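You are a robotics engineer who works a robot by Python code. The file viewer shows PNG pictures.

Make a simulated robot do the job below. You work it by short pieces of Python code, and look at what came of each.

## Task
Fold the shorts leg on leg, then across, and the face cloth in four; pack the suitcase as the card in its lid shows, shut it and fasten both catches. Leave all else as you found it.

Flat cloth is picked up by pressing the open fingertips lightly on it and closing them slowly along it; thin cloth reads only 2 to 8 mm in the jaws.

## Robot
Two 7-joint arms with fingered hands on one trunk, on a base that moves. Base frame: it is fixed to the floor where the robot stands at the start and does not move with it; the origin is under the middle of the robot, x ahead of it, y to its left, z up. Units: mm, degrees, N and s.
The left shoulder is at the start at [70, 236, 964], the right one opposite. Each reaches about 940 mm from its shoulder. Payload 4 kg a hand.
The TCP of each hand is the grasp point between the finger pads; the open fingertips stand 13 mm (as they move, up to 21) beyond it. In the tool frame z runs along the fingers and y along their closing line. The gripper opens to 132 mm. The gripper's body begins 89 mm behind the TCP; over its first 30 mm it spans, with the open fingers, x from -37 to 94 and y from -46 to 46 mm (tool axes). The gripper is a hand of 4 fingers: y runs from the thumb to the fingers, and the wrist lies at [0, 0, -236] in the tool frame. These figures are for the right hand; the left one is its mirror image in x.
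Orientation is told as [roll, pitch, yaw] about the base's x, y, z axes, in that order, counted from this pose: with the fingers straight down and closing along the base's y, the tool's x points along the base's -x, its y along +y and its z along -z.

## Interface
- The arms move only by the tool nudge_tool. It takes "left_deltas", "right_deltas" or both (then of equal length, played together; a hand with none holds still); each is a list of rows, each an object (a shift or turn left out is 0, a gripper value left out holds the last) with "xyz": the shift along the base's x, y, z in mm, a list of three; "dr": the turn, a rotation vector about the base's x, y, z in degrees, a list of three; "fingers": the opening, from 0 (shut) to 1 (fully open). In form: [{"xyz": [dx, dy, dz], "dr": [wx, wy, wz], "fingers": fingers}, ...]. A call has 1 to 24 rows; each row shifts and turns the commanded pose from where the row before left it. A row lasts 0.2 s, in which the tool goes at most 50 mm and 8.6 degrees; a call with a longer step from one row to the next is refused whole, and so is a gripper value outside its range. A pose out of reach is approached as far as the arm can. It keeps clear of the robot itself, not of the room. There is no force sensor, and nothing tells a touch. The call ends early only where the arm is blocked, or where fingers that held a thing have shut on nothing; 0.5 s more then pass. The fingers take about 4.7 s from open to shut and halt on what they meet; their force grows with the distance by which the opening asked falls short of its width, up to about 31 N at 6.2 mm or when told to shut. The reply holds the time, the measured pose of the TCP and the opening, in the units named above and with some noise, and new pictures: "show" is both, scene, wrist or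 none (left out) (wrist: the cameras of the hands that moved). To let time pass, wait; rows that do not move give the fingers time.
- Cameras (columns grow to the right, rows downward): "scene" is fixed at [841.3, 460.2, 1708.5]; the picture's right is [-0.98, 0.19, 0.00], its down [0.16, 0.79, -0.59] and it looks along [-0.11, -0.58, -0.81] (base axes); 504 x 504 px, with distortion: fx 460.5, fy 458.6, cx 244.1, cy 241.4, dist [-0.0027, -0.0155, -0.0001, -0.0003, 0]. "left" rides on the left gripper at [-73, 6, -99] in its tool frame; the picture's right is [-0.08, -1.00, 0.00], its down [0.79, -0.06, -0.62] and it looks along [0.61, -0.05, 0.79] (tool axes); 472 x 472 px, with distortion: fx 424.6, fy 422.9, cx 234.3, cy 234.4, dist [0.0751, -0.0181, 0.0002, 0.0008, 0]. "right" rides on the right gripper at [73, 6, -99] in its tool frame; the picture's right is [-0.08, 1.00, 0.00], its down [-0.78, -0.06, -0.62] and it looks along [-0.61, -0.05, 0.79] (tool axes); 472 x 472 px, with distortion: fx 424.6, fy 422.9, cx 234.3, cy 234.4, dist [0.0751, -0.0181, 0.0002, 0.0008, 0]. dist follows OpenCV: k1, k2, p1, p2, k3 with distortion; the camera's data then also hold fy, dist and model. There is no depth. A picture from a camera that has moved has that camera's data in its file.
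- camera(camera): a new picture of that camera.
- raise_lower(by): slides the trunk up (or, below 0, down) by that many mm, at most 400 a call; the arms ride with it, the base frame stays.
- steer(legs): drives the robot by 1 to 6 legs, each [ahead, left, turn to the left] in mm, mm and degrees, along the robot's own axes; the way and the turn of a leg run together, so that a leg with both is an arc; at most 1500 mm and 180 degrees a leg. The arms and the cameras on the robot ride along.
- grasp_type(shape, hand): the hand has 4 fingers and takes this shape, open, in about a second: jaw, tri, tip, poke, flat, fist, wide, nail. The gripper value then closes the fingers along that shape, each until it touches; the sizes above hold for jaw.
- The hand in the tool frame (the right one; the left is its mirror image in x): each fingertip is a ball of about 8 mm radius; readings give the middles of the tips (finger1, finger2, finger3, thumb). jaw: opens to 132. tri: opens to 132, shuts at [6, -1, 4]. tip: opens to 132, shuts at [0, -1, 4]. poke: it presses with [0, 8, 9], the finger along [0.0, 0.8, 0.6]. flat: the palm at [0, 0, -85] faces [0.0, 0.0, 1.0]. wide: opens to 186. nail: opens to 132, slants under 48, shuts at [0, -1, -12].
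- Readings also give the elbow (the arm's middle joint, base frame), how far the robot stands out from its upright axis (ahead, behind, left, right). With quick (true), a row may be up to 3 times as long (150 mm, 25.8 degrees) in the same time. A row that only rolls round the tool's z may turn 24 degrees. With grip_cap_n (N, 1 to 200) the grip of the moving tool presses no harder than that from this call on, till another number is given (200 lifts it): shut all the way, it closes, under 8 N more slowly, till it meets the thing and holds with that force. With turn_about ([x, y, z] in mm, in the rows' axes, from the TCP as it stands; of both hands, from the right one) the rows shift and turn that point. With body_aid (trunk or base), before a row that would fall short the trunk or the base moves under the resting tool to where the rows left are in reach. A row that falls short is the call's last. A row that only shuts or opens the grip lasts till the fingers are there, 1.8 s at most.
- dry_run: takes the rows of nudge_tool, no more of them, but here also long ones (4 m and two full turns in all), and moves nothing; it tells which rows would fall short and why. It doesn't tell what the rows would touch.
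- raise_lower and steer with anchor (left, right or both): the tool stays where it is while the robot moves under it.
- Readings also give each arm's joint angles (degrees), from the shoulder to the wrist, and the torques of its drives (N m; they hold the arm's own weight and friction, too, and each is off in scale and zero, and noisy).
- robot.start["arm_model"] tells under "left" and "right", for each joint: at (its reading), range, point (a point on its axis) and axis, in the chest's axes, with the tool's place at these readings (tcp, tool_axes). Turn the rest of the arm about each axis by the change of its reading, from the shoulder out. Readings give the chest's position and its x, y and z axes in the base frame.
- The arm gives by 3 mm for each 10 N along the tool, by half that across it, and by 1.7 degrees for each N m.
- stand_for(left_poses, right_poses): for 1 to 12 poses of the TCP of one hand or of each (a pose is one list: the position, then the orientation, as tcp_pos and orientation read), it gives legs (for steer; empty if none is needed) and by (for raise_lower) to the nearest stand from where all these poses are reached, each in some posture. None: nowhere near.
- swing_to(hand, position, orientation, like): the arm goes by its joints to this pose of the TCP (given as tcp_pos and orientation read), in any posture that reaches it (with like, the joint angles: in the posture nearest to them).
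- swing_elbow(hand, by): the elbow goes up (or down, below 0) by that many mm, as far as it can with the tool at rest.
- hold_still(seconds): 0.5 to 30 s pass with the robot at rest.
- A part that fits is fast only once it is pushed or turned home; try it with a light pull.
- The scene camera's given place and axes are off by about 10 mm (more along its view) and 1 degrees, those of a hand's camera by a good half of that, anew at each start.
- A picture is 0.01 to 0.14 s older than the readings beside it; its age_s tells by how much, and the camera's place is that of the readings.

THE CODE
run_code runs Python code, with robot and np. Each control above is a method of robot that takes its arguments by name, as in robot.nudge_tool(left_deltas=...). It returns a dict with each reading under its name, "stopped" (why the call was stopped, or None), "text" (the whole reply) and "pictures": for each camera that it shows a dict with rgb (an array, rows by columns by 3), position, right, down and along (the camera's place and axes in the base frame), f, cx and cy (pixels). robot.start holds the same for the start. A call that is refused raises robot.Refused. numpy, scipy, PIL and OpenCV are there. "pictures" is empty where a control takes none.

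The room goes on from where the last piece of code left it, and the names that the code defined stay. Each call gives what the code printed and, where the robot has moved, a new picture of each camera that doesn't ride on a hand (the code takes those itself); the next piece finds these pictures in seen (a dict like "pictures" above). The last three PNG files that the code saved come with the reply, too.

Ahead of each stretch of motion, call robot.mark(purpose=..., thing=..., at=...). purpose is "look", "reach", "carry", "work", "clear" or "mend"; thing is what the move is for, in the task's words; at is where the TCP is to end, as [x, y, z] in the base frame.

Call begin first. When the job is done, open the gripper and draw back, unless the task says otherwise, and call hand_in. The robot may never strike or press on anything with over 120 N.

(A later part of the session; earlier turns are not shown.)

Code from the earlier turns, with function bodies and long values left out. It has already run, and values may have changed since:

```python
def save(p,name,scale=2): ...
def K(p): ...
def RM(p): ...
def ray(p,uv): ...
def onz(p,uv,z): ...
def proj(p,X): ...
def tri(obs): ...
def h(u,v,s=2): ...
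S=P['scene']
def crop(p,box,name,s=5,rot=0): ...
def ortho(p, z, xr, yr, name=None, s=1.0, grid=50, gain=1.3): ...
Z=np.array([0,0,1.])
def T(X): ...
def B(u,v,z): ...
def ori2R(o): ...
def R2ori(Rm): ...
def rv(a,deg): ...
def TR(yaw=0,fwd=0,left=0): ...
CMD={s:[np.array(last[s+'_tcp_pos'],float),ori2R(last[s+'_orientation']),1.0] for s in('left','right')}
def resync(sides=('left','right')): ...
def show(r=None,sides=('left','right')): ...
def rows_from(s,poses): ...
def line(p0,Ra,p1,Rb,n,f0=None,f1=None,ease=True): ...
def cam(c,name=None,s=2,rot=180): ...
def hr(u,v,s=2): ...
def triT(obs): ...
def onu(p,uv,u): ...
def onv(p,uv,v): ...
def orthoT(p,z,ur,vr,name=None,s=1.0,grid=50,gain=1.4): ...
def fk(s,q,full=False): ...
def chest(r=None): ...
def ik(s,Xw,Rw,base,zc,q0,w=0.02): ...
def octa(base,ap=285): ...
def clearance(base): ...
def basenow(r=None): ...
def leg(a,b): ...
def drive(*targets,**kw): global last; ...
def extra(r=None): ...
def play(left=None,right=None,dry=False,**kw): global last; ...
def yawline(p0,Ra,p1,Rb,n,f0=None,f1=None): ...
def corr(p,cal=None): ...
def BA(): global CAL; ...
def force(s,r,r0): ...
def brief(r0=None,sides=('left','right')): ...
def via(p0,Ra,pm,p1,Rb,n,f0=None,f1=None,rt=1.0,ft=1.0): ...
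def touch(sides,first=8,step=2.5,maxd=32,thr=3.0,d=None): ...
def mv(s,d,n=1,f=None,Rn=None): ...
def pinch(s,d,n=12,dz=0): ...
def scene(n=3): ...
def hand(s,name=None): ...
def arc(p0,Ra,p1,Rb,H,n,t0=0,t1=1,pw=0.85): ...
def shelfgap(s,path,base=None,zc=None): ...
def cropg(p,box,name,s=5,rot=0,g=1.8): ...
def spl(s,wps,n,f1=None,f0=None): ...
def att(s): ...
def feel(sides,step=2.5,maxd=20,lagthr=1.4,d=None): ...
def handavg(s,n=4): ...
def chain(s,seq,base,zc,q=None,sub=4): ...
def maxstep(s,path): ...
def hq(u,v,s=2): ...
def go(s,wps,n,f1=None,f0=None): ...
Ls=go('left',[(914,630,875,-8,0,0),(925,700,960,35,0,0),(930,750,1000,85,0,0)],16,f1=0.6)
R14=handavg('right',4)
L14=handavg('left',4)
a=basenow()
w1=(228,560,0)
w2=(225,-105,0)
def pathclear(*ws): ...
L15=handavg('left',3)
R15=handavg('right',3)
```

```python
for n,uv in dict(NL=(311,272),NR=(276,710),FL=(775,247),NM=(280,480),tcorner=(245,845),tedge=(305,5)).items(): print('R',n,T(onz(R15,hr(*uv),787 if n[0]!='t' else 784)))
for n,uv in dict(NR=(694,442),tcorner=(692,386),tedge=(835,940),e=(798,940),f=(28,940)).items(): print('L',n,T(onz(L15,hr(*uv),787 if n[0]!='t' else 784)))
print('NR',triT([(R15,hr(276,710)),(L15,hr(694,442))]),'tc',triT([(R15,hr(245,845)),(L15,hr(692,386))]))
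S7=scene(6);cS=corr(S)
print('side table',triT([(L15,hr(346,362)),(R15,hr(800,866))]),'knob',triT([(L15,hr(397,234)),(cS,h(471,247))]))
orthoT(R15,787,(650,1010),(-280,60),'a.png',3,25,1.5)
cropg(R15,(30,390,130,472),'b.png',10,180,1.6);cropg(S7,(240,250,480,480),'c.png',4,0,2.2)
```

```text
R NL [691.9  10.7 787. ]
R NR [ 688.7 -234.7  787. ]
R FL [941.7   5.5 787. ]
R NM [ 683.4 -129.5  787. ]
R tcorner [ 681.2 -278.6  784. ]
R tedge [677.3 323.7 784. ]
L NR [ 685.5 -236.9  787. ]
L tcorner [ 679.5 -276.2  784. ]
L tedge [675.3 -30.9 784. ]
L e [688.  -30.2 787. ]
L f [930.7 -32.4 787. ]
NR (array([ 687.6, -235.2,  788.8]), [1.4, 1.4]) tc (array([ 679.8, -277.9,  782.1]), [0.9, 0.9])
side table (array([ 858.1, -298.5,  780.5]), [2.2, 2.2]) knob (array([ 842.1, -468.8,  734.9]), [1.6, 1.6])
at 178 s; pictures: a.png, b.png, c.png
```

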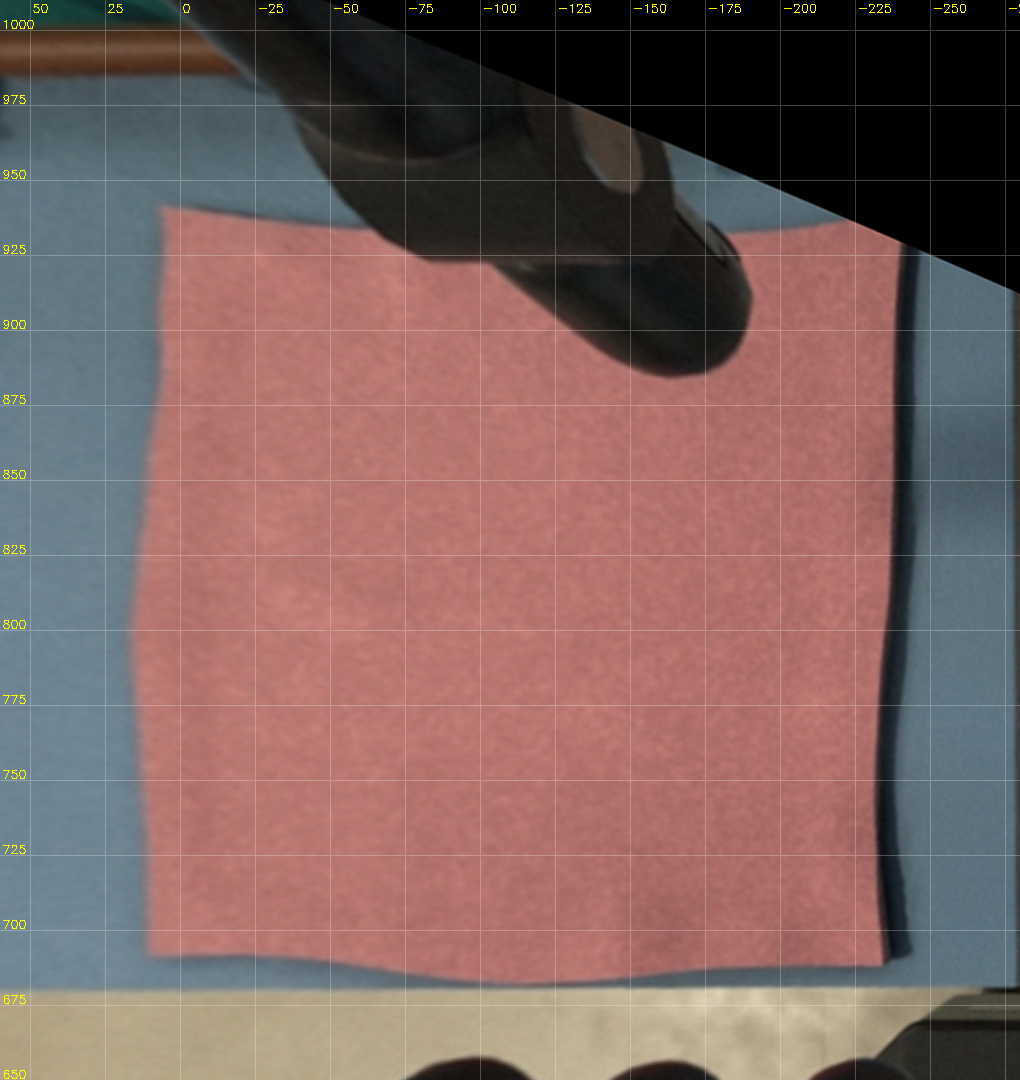

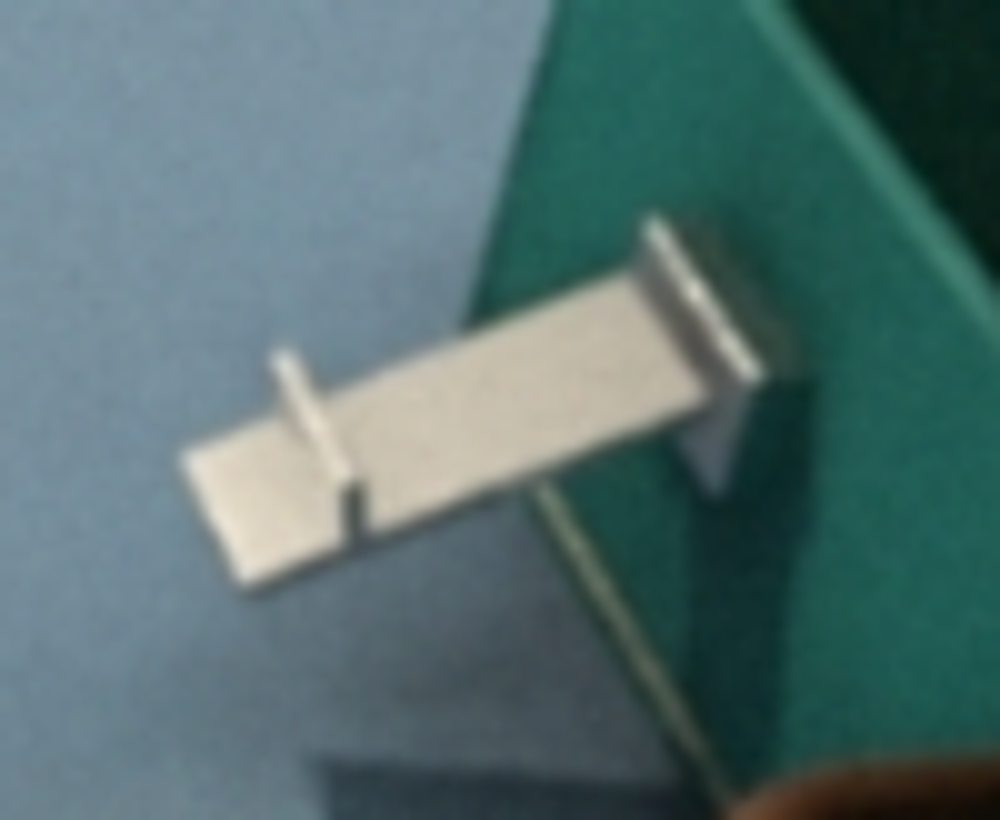

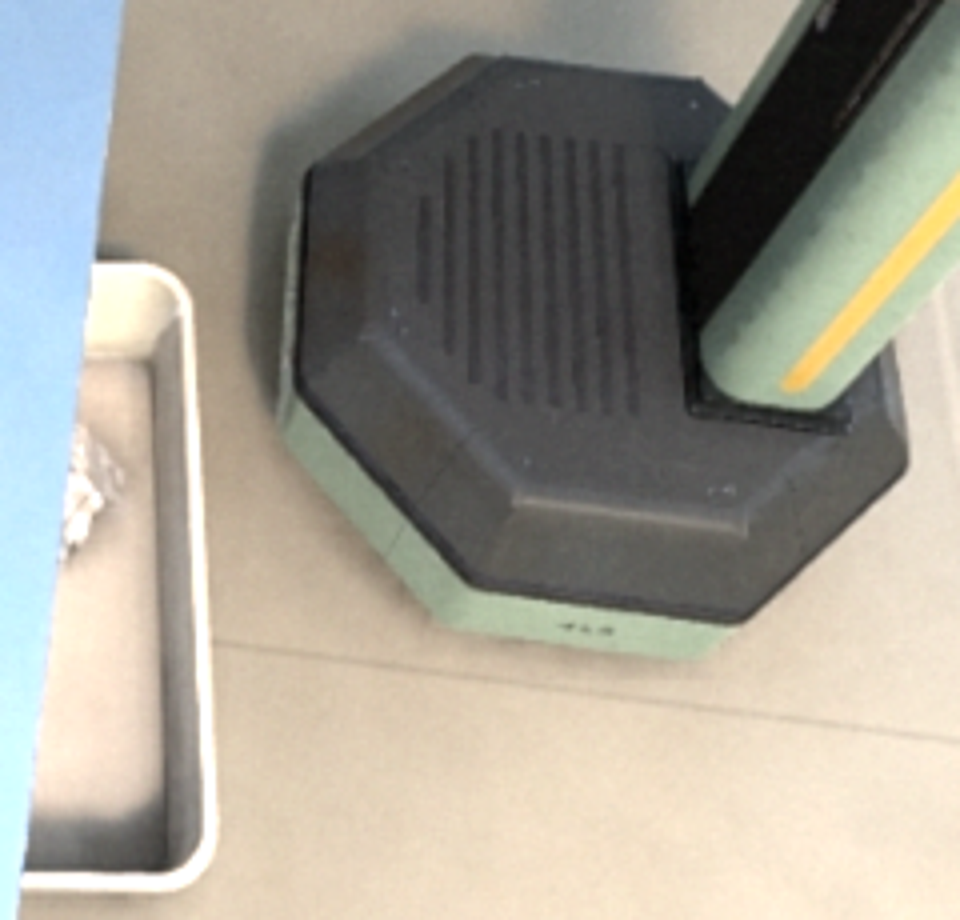

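```python
Ls=go('left',[(738,-22,900,90,0,0),(727,-19,808,90,0,0)],13,f1=0.32)
Rs=go('right',[(730,-215,900,90,0,0),(724,-203,808,90,0,0)],13,f1=0.32)
if play(Ls,Rs,dry=True):
    robot.mark(purpose='reach',thing='face cloth',at=[float(x) for x in B(724,-203,798)])
    play(Ls,Rs,grip_cap_n=14);show()
    ref=feel(('left','right'),step=3.0,maxd=18,lagthr=1.5)
    L16=hand('left','a.png');R16=hand('right','b.png')
```

```text
every row is in reach
t 182.0 stopped None base [177.7, -168.5, -18.3] chest z 1103.6
  left T [727.1 -19.7 808.2] err [ 0.1 -0.7  0.2] 0.2 gap 42.8 q [116.4, 18.1, -122.2, 105.0, -61.3, 18.2, -5.6] elbow [ 602.9  215.1 1239.1]
     tau [17.85, -0.26, 7.74, -2.8, -0.05, 0.02, 0.04] tips [[-22.8, 28.7, 4.3], [-0.1, 29.2, 4.8], [22.9, 29.2, 5.3], [0.3, -30.1, 2.6]]
  right T [ 724.  -201.3  808.7] err [0.  1.7 0.7] 0.3 gap 43.4 q [116.1, 20.7, -121.5, 106.4, -62.7, 17.3, -6.6] elbow [ 599.3 -436.9 1236. ]
     tau [18.25, -0.27, 7.64, -2.24, -0.01, -0.02, -0.04] tips [[22.7, 30.0, 4.7], [-0.9, 29.8, 4.8], [-22.9, 28.8, 5.5], [-0.2, -29.8, 3.1]]
l cmd [727. -19. 805.] lag 0.1 F [ 0.4 -1.2 -1.5]
r cmd [ 724. -203.  805.] lag -0.3 F [ 0.6  0.9 -0.9]
l cmd [727. -19. 802.] lag 0.1 F [-0.1 -0.2 -0.1]
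r cmd [ 724. -203.  802.] lag -0.3 F [ 0.3 -0.  -0.3]
l cmd [727. -19. 799.] lag 0.9 F [-0.1 -0.3  0.7]
r cmd [ 724. -203.  799.] lag 0.0 F [ 0.5  0.4 -0.5]
l cmd [727. -19. 796.] lag 2.7 F [-0.2 -1.5  5.8]
r cmd [ 724. -203.  796.] lag 1.8 F [0.3 1.3 2.7]
at 185 s; pictures: scene, a.png, b.png
```

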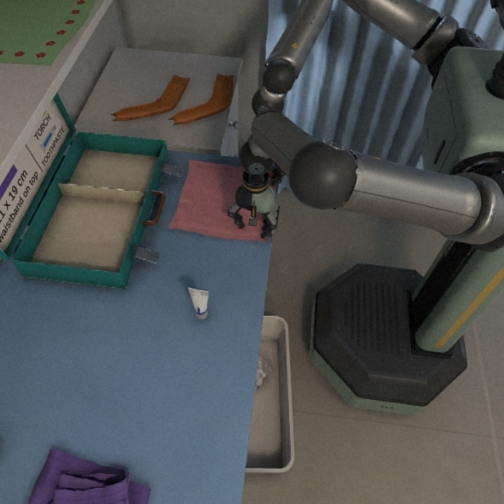

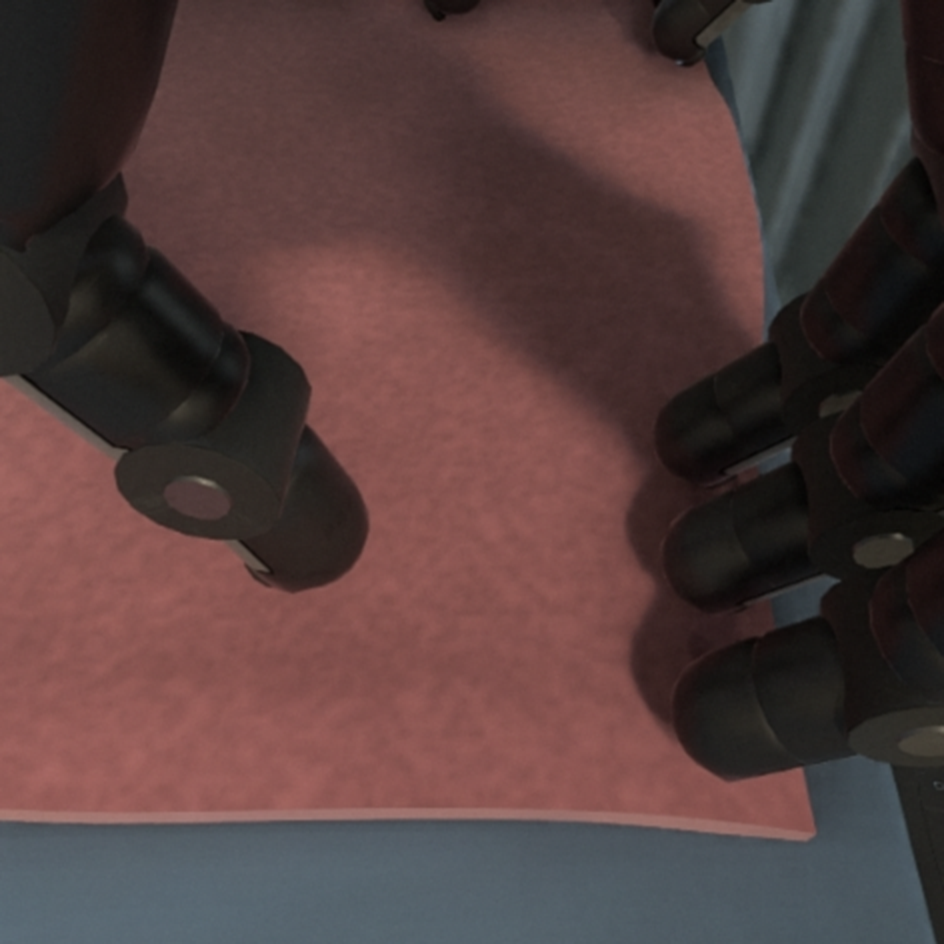

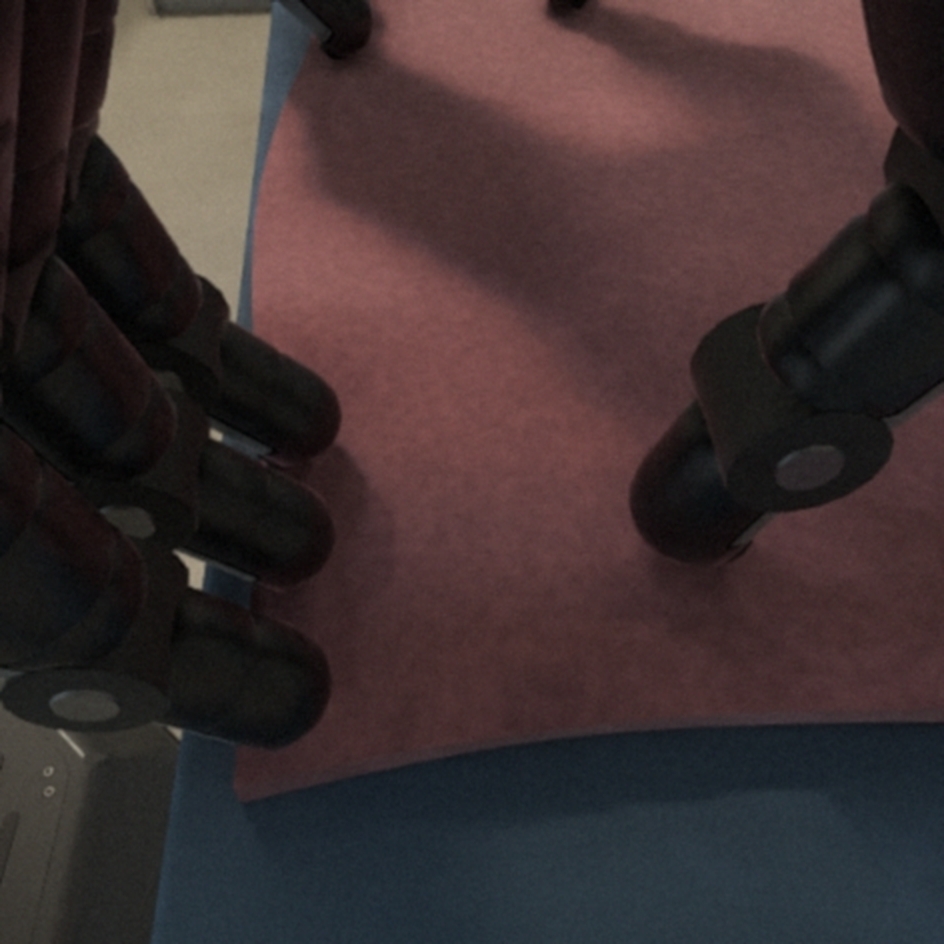

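```python
robot.mark(purpose='work',thing='face cloth',at=[float(x) for x in B(705,-203,862)])
def pinch2(s,dz,Rn,n=12,d=(0,0,0)):
    p,Rm,f=CMD[s];o=line(p,Rm,p+Z*dz,Rn,1)+line(p+Z*dz,Rn,p+Z*dz+B(*d),Rn,n,f,0.0,ease=False)
    return o+[(o[-1][0],Rn,0.0)]*2
play(pinch2('left',0,TR(90,-2)),pinch2('right',-1,TR(90,-2)));brief(ref)
L16=hand('left','a.png')
Ls=go('left',[(720,-19,830,90,0,0),(705,-19,864,90,0,0)],7)
Rs=go('right',[(717,-203,830,90,0,0),(702,-203,864,90,0,0)],7)
play(Ls,Rs);brief(ref)
L17=hand('left','b.png');S7=scene(6);orthoT(S7,787,(620,1000),(-300,80),'c.png',2.6,25,1.7)
```

```text
l T [727.1 -20.1 798.1] err [ 0.1 -1.1  2.1] gap 9.8 F [-0.5 -2.   2.7] tipz [2.9 4.  3.4 0. ] tipy [ 7.9 12.3  8.  -7.1]
r T [ 723.8 -201.1  796.7] err [-0.2  1.9  1.7] gap 9.2 F [0.6 1.9 1.3] tipz [2.4 4.2 2.  1.1] tipy [ 6.9 12.3  9.5 -8.1]
l T [705.3 -19.3 865. ] err [ 0.3 -0.3  1. ] gap 6.9 F [-2.2 -1.6  3.8] tipz [3.  4.6 2.3 1.2] tipy [ 5.4 12.6  6.4 -7.1]
r T [ 702.1 -201.8  864.3] err [0.1 1.2 0.3] gap 6.9 F [-1.2  1.3  1.8] tipz [2.4 4.8 3.1 1.1] tipy [ 5.1 12.9  7.2 -8.1]
at 191 s; pictures: scene, a.png, b.png, c.png
```

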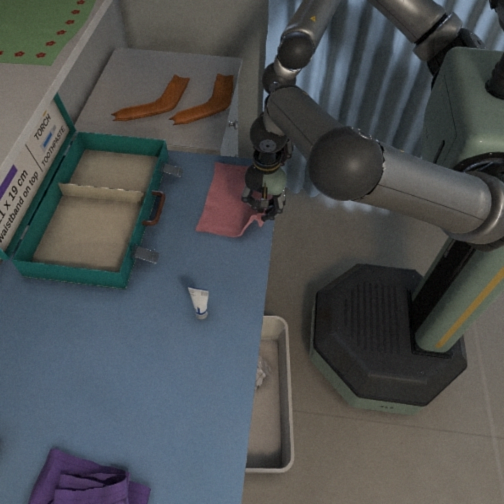

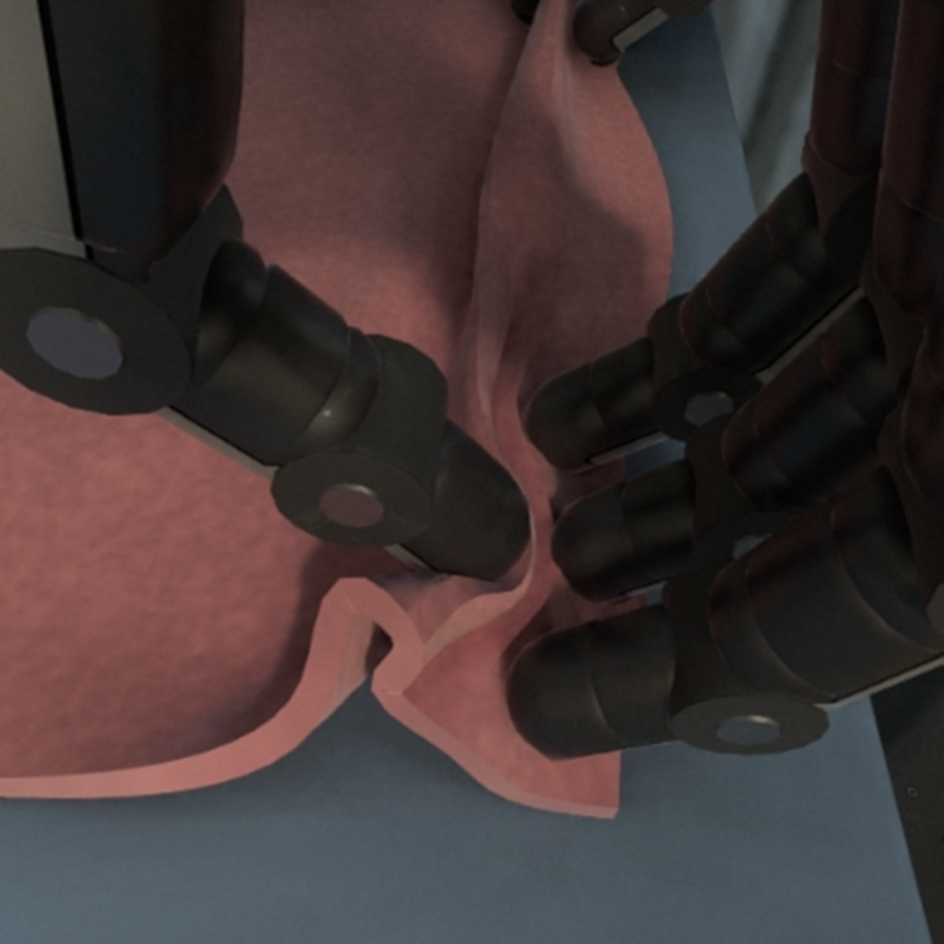

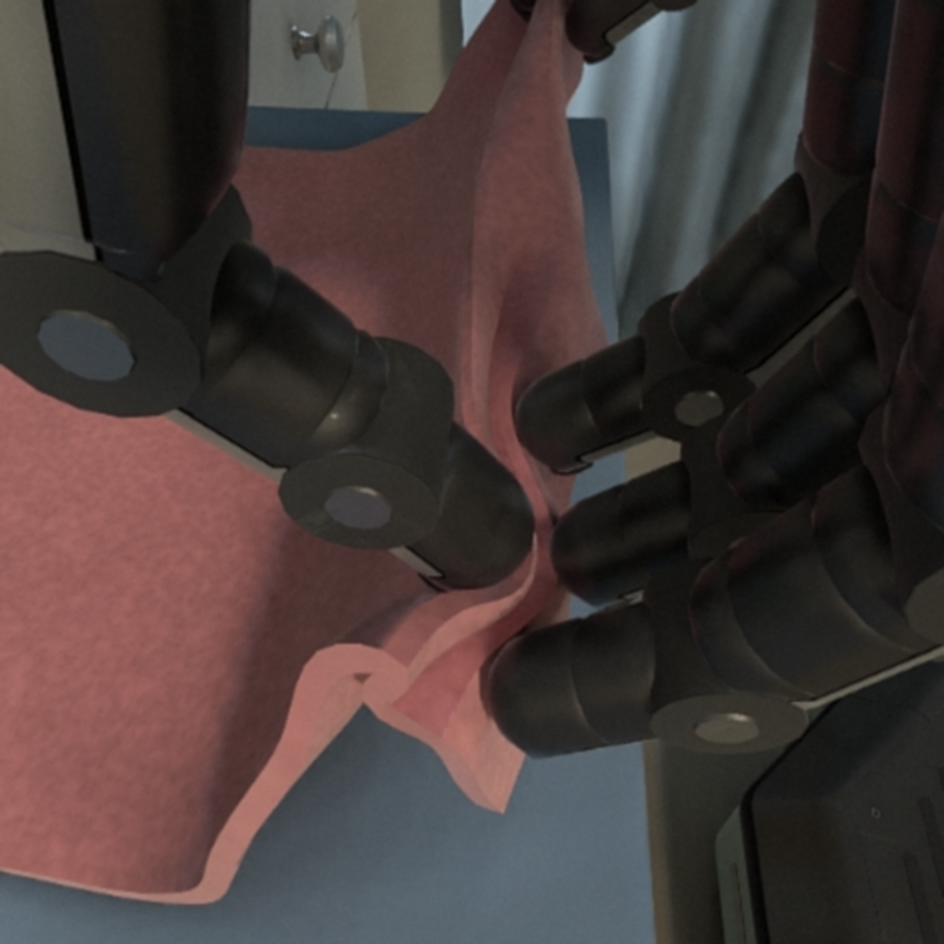

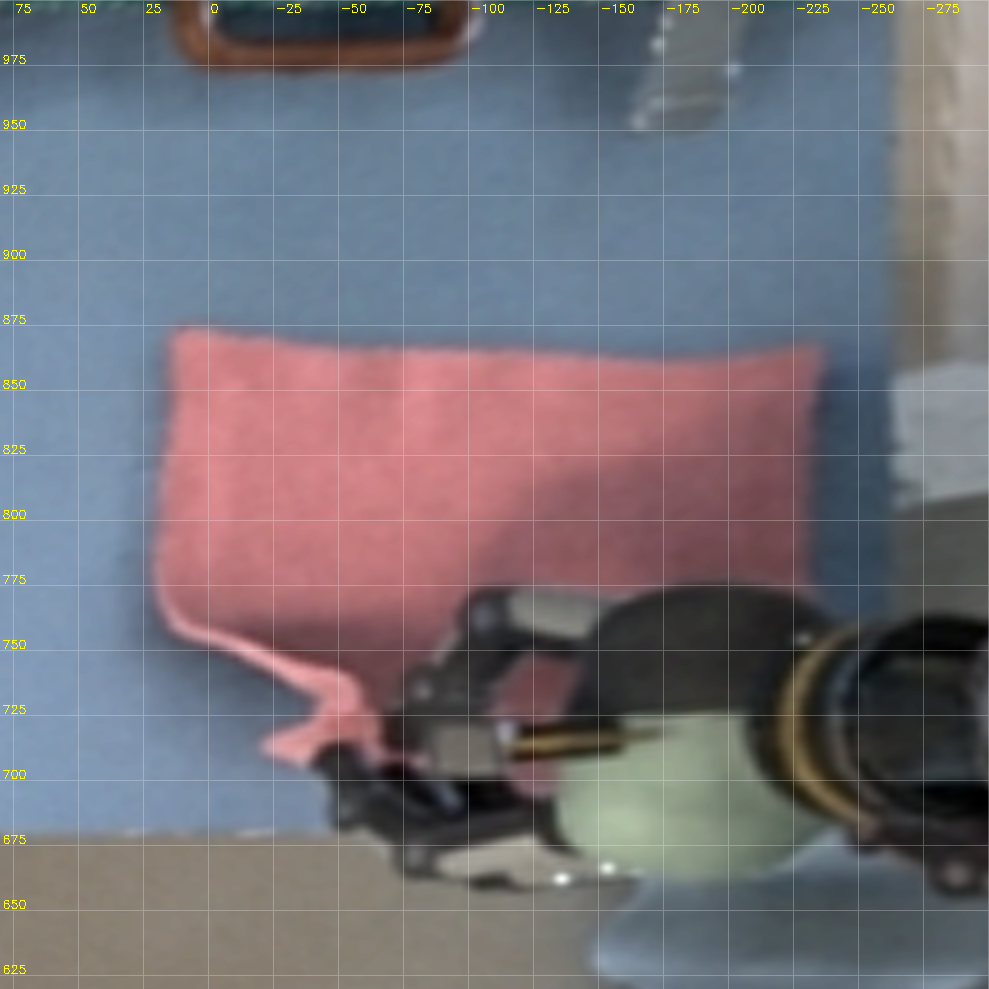

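```python
Ls=go('left',[(740,-18,866,90,0,0),(776,-17,850,90,-3,0),(804,-16,828,90,-8,0),(818,-16,814,90,-12,0)],13)
Rs=go('right',[(736,-204,866,90,0,0),(771,-204,850,90,-3,0),(798,-205,828,90,-8,0),(812,-205,814,90,-12,0)],13)
if play(Ls,Rs,dry=True):
    robot.mark(purpose='work',thing='face cloth',at=[float(x) for x in Rs[-1][0]])
    play(Ls,Rs);brief(ref)
    L17=hand('left','a.png');R17=hand('right','b.png');S7=scene(6);orthoT(S7,790,(620,1000),(-300,80),'c.png',2.6,25,1.7)
```

```text
every row is in reach
l T [817.3 -17.5 814.1] err [-0.7 -1.5  0.1] gap 6.7 F [-1.6 -9.5 -6.5] tipz [3.  4.6 4.1 0.6] tipy [ 5.4 12.6  6.7 -6.5]
r T [ 812.6 -202.2  814.9] err [0.6 2.8 0.9] gap 5.5 F [-0.7  9.6 -7. ] tipz [2.4 6.6 3.7 1.2] tipy [ 5.1 13.3  8.2 -6.3]
at 194 s; pictures: scene, a.png, b.png, c.png
```

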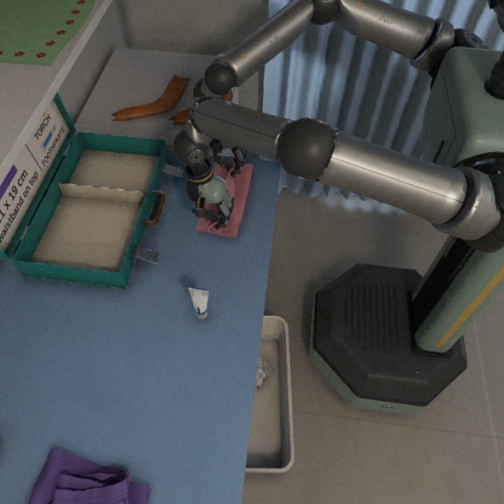

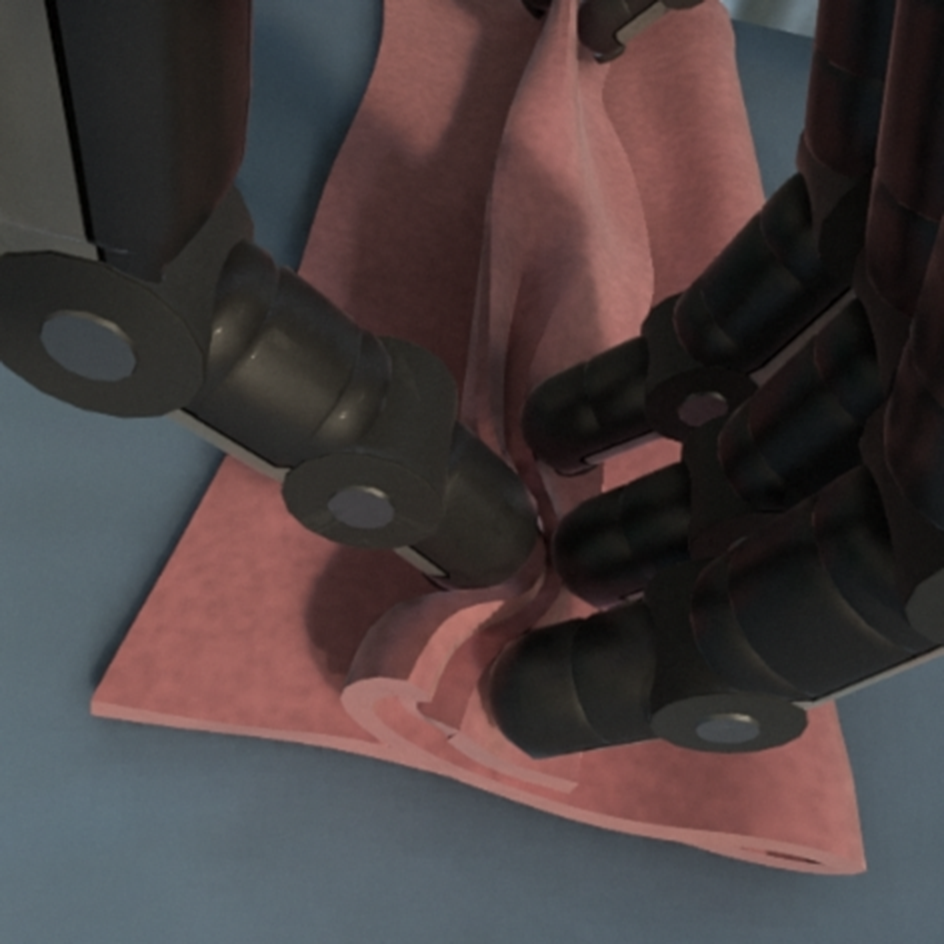

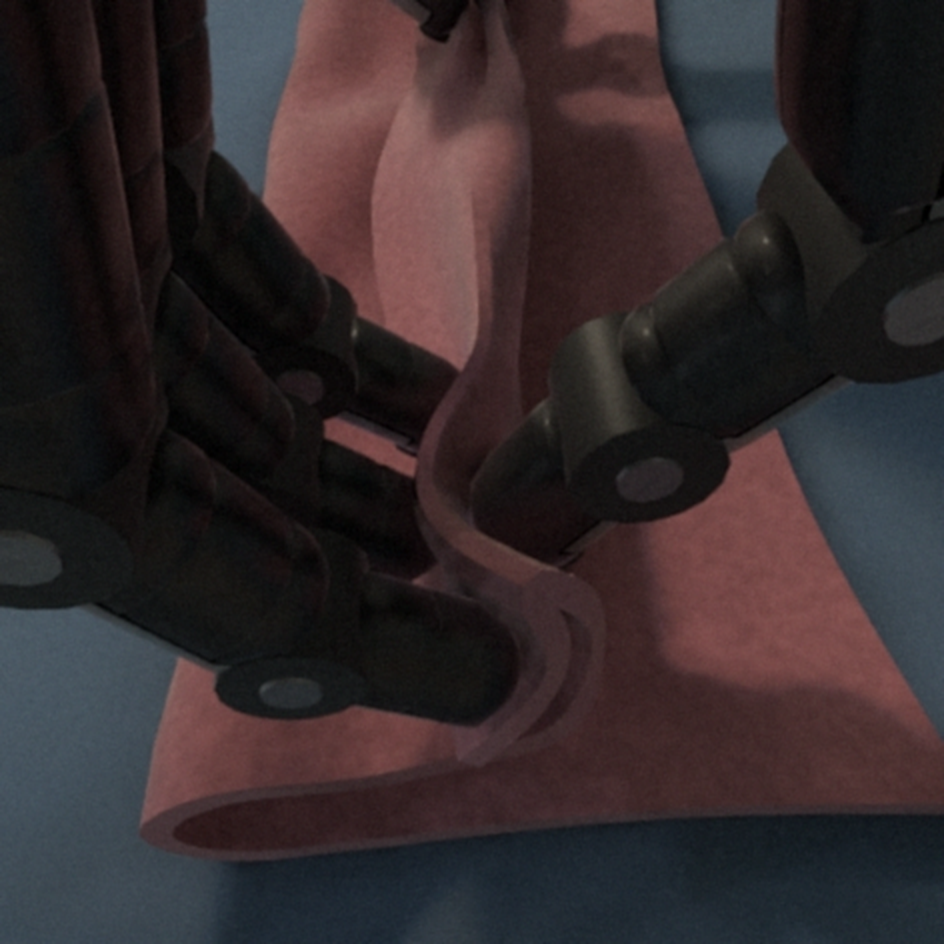

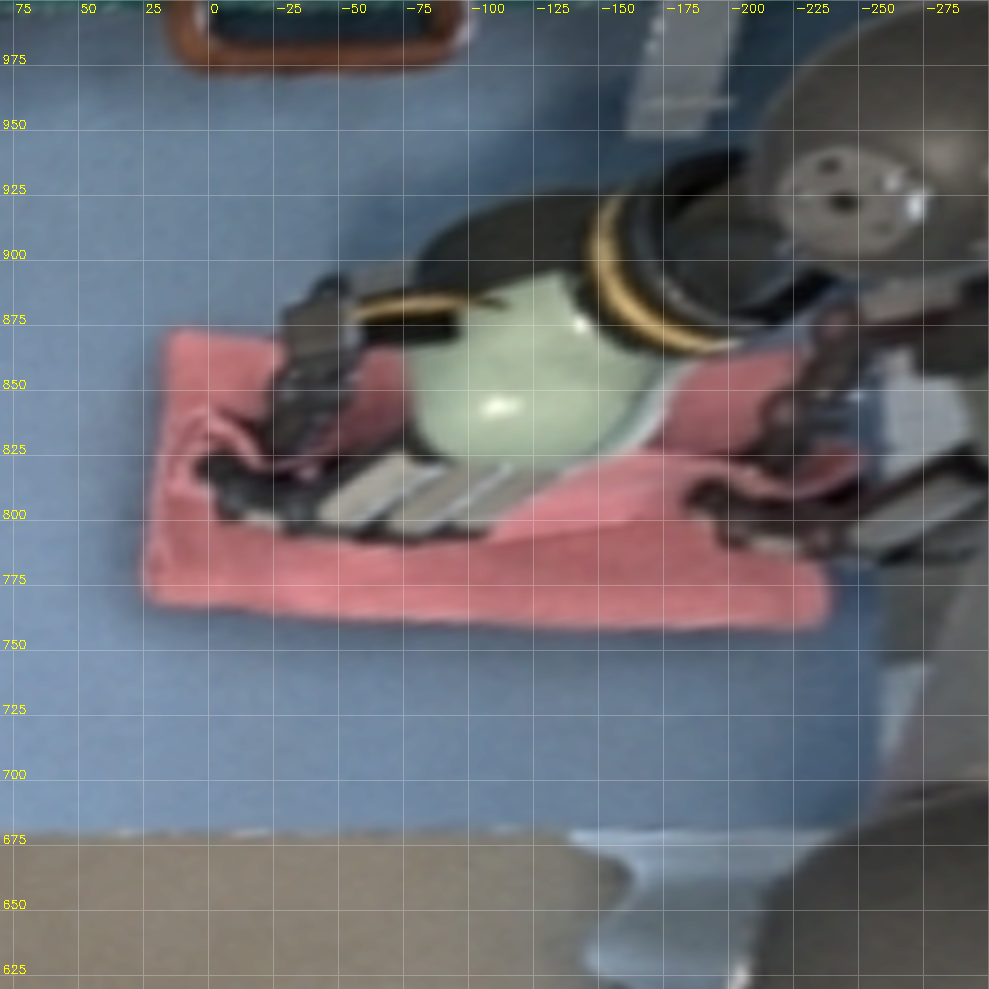

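```python
Ls=go('left',[(790,-19,842,90,-7,0),(770,-19,846,90,-5,0),(780,-19,828,90,-9,0),(791,-19,814,90,-12,0)],11)
Rs=go('right',[(786,-202,842,90,-7,0),(766,-202,846,90,-5,0),(777,-202,828,90,-9,0),(788,-202,814,90,-12,0)],11)
if play(Ls,Rs,dry=True):
    play(Ls,Rs);brief(ref)
    L17=hand('left','a.png');S7=scene(6);orthoT(S7,790,(620,1000),(-300,80),'c.png',2.6,25,1.7)
```

```text
every row is in reach
l T [790.9 -20.  813.9] err [-0.1 -1.  -0.1] gap 5.0 F [-0.6 -5.4 -6.7] tipz [2.9 6.  3.4 0.6] tipy [ 5.  12.9  6.9 -6.5]
r T [ 789.  -200.5  814.6] err [1.  1.5 0.6] gap 3.8 F [-0.5  5.4 -6.1] tipz [2.1 6.6 4.  2.2] tipy [ 3.4 13.3  6.2 -6.1]
at 196 s; pictures: scene, a.png, c.png
```

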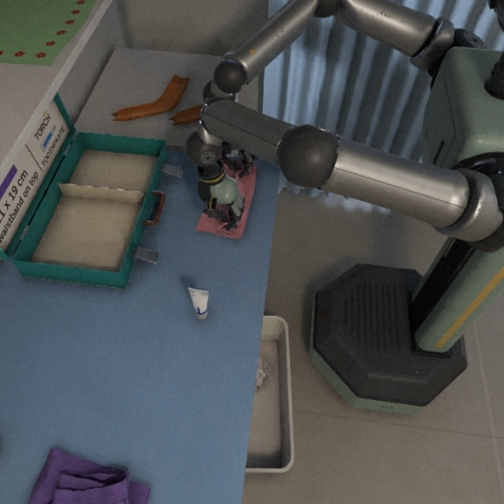

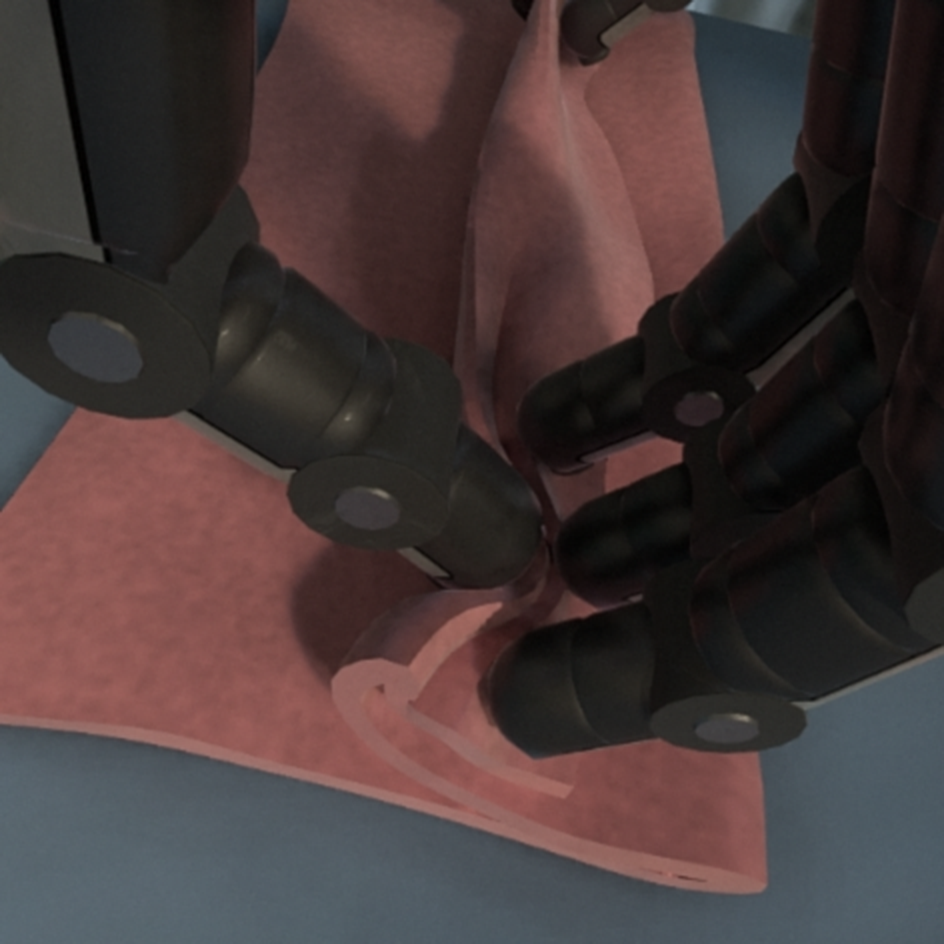

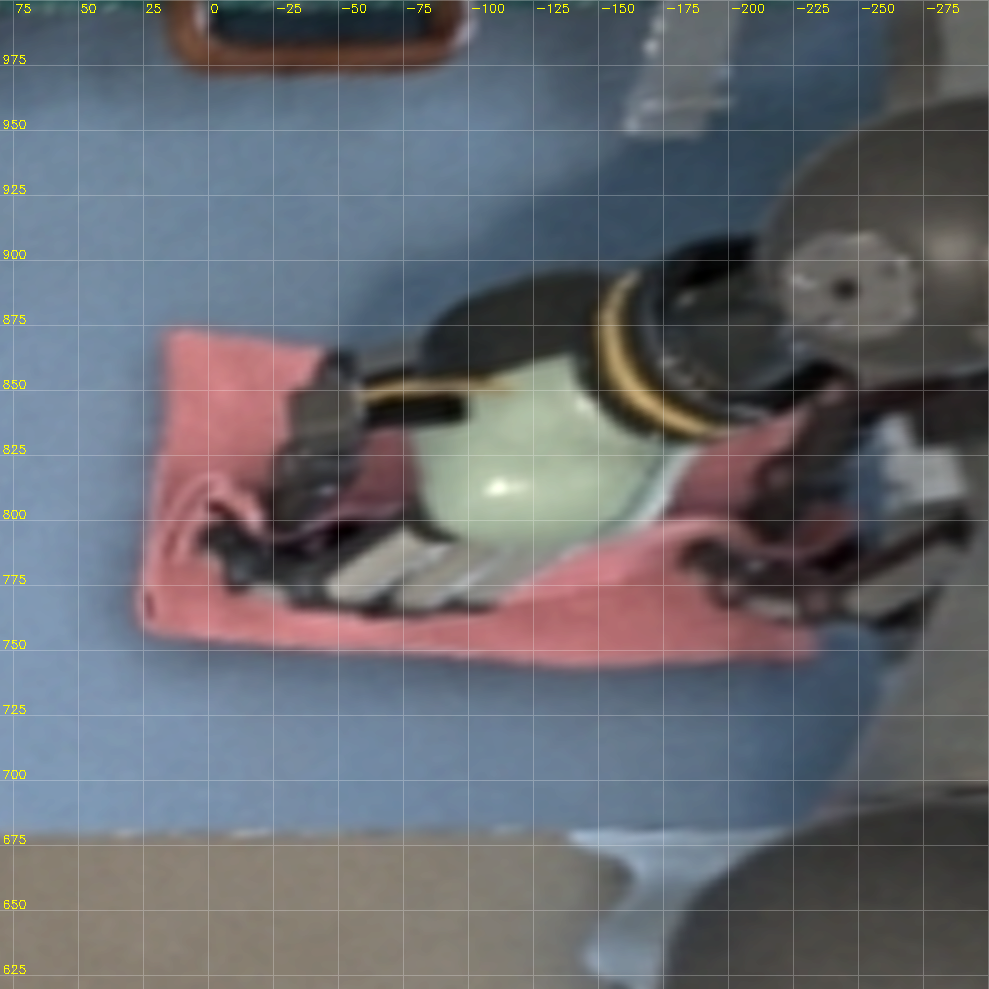

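```python
robot.mark(purpose='clear',thing='face cloth',at=[float(x) for x in B(822,-202,821)])
Ls=go('left',[(800,-19,816,90,-4,0),(824,-19,821,90,10,0)],12,f1=0.42,f0=0.0)
Rs=go('right',[(797,-202,816,90,-4,0),(821,-202,821,90,10,0)],12,f1=0.42,f0=0.0)
if play(Ls,Rs,dry=True):
    play(Ls,Rs);brief(ref)
    L17=hand('left','a.png');R17=hand('right','b.png');S7=scene(6);orthoT(S7,790,(620,1000),(-300,80),'c.png',2.6,25,1.7)
```

```text
every row is in reach
l T [824.3 -19.1 820.8] err [ 0.3 -0.1 -0.2] gap 53.3 F [-0.5 -1.4 -2.5] tipz [4.8 4.8 4.9 4. ] tipy [ 34.8  34.6  34.  -35.7]
r T [ 821.2 -199.9  820.9] err [ 0.2  2.1 -0.1] gap 53.9 F [ 0.3  2.2 -3.9] tipz [5.3 5.  5.3 4. ] tipy [ 35.4  35.2  35.  -37.3]
at 199 s; pictures: scene, a.png, b.png, c.png
```

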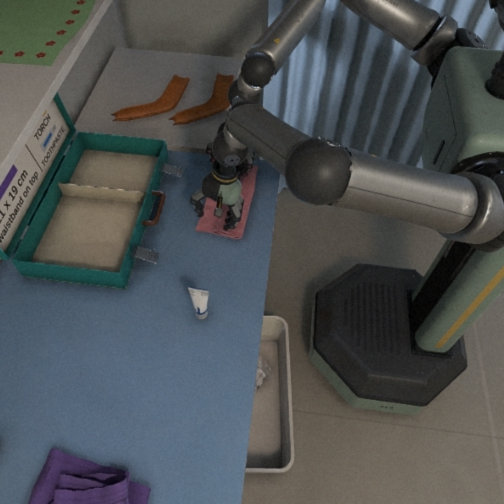

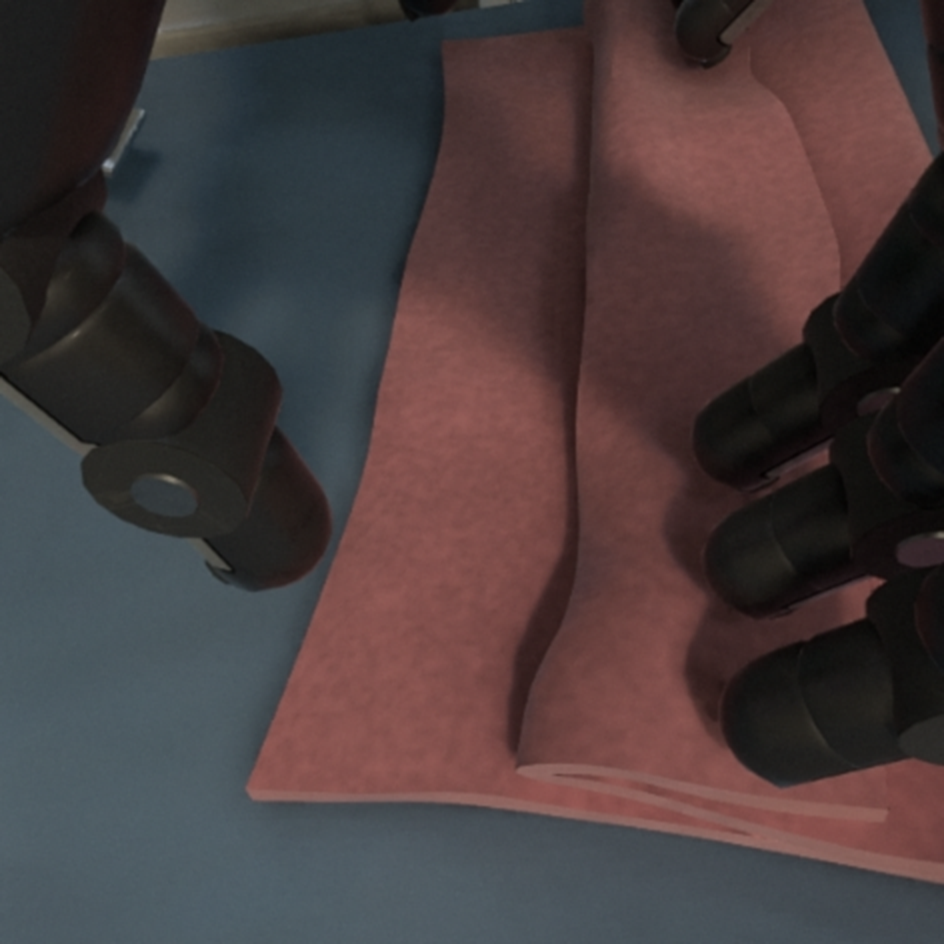

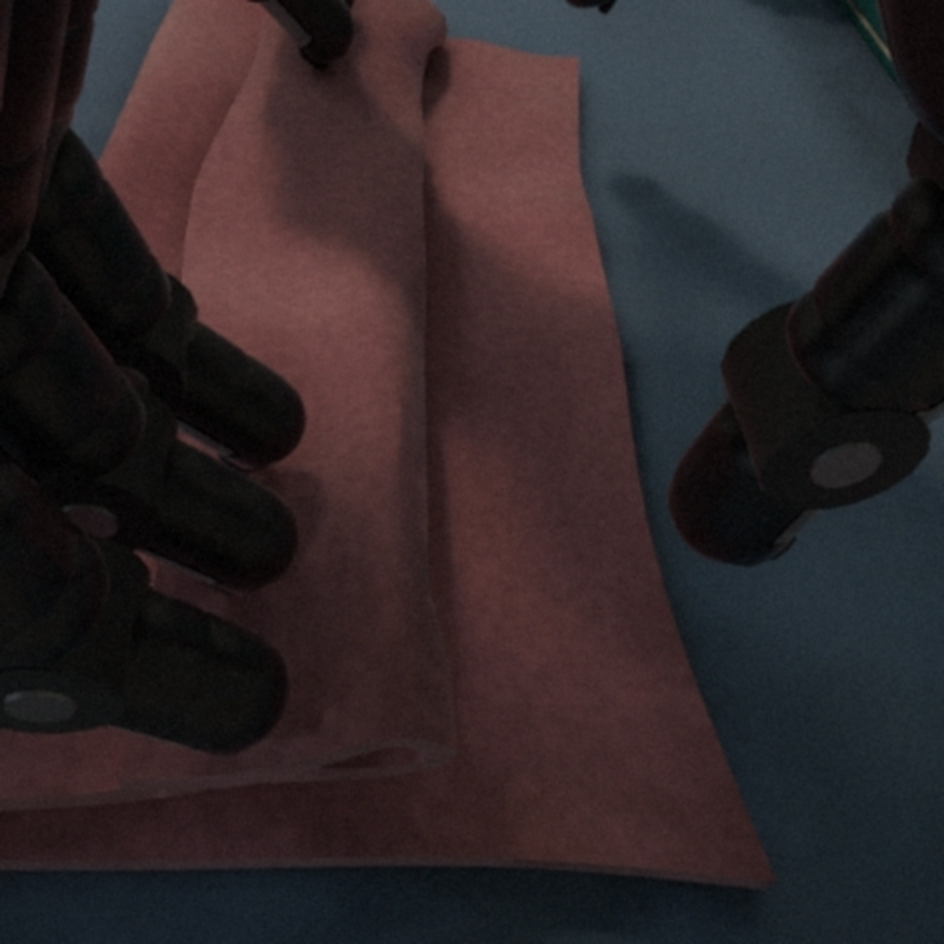

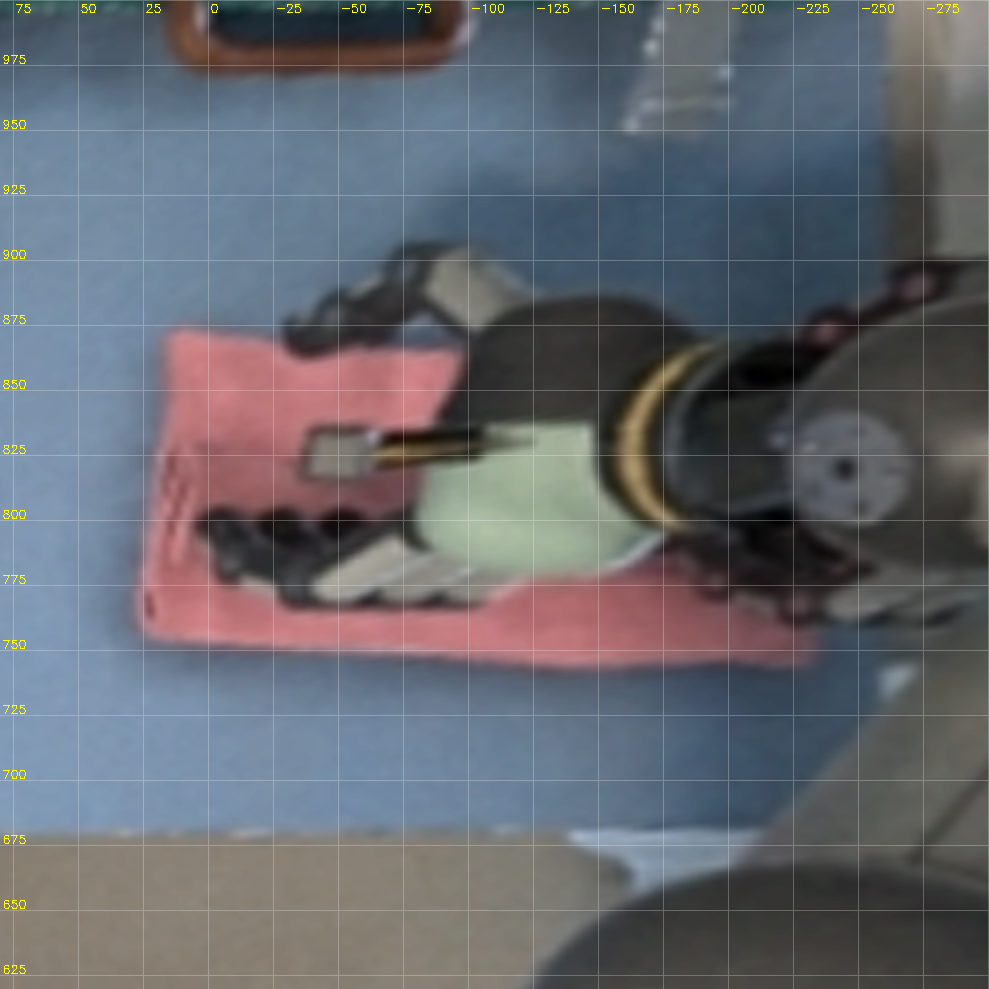

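```python
robot.mark(purpose='work',thing='face cloth',at=[float(x) for x in B(880,-202,818)])
Ls=go('left',[(826,-19,816.5,90,10,0),(858,-19,816,90,10,0)],8)
Rs=go('right',[(823,-202,816,90,10,0),(855,-202,815.5,90,10,0)],8)
play(Ls,Rs);brief(ref)
L17=hand('left','a.png');R17=hand('right','b.png');S7=scene(6);orthoT(S7,790,(620,1000),(-300,80),'c.png',2.6,25,1.7)
```

```text
l T [857.4 -19.  816.4] err [-0.6 -0.   0.4] gap 54.6 F [-1.6 -1.1 -3.1] tipz [4.8 4.8 4.8 3.8] tipy [ 34.8  34.6  35.7 -36.6]
r T [ 855.3 -200.6  815.6] err [0.3 1.4 0.1] gap 54.7 F [-0.1  2.7 -4.7] tipz [4.8 4.9 4.8 4. ] tipy [ 35.9  36.1  36.3 -37.3]
at 201 s; pictures: scene, a.png, b.png, c.png
```

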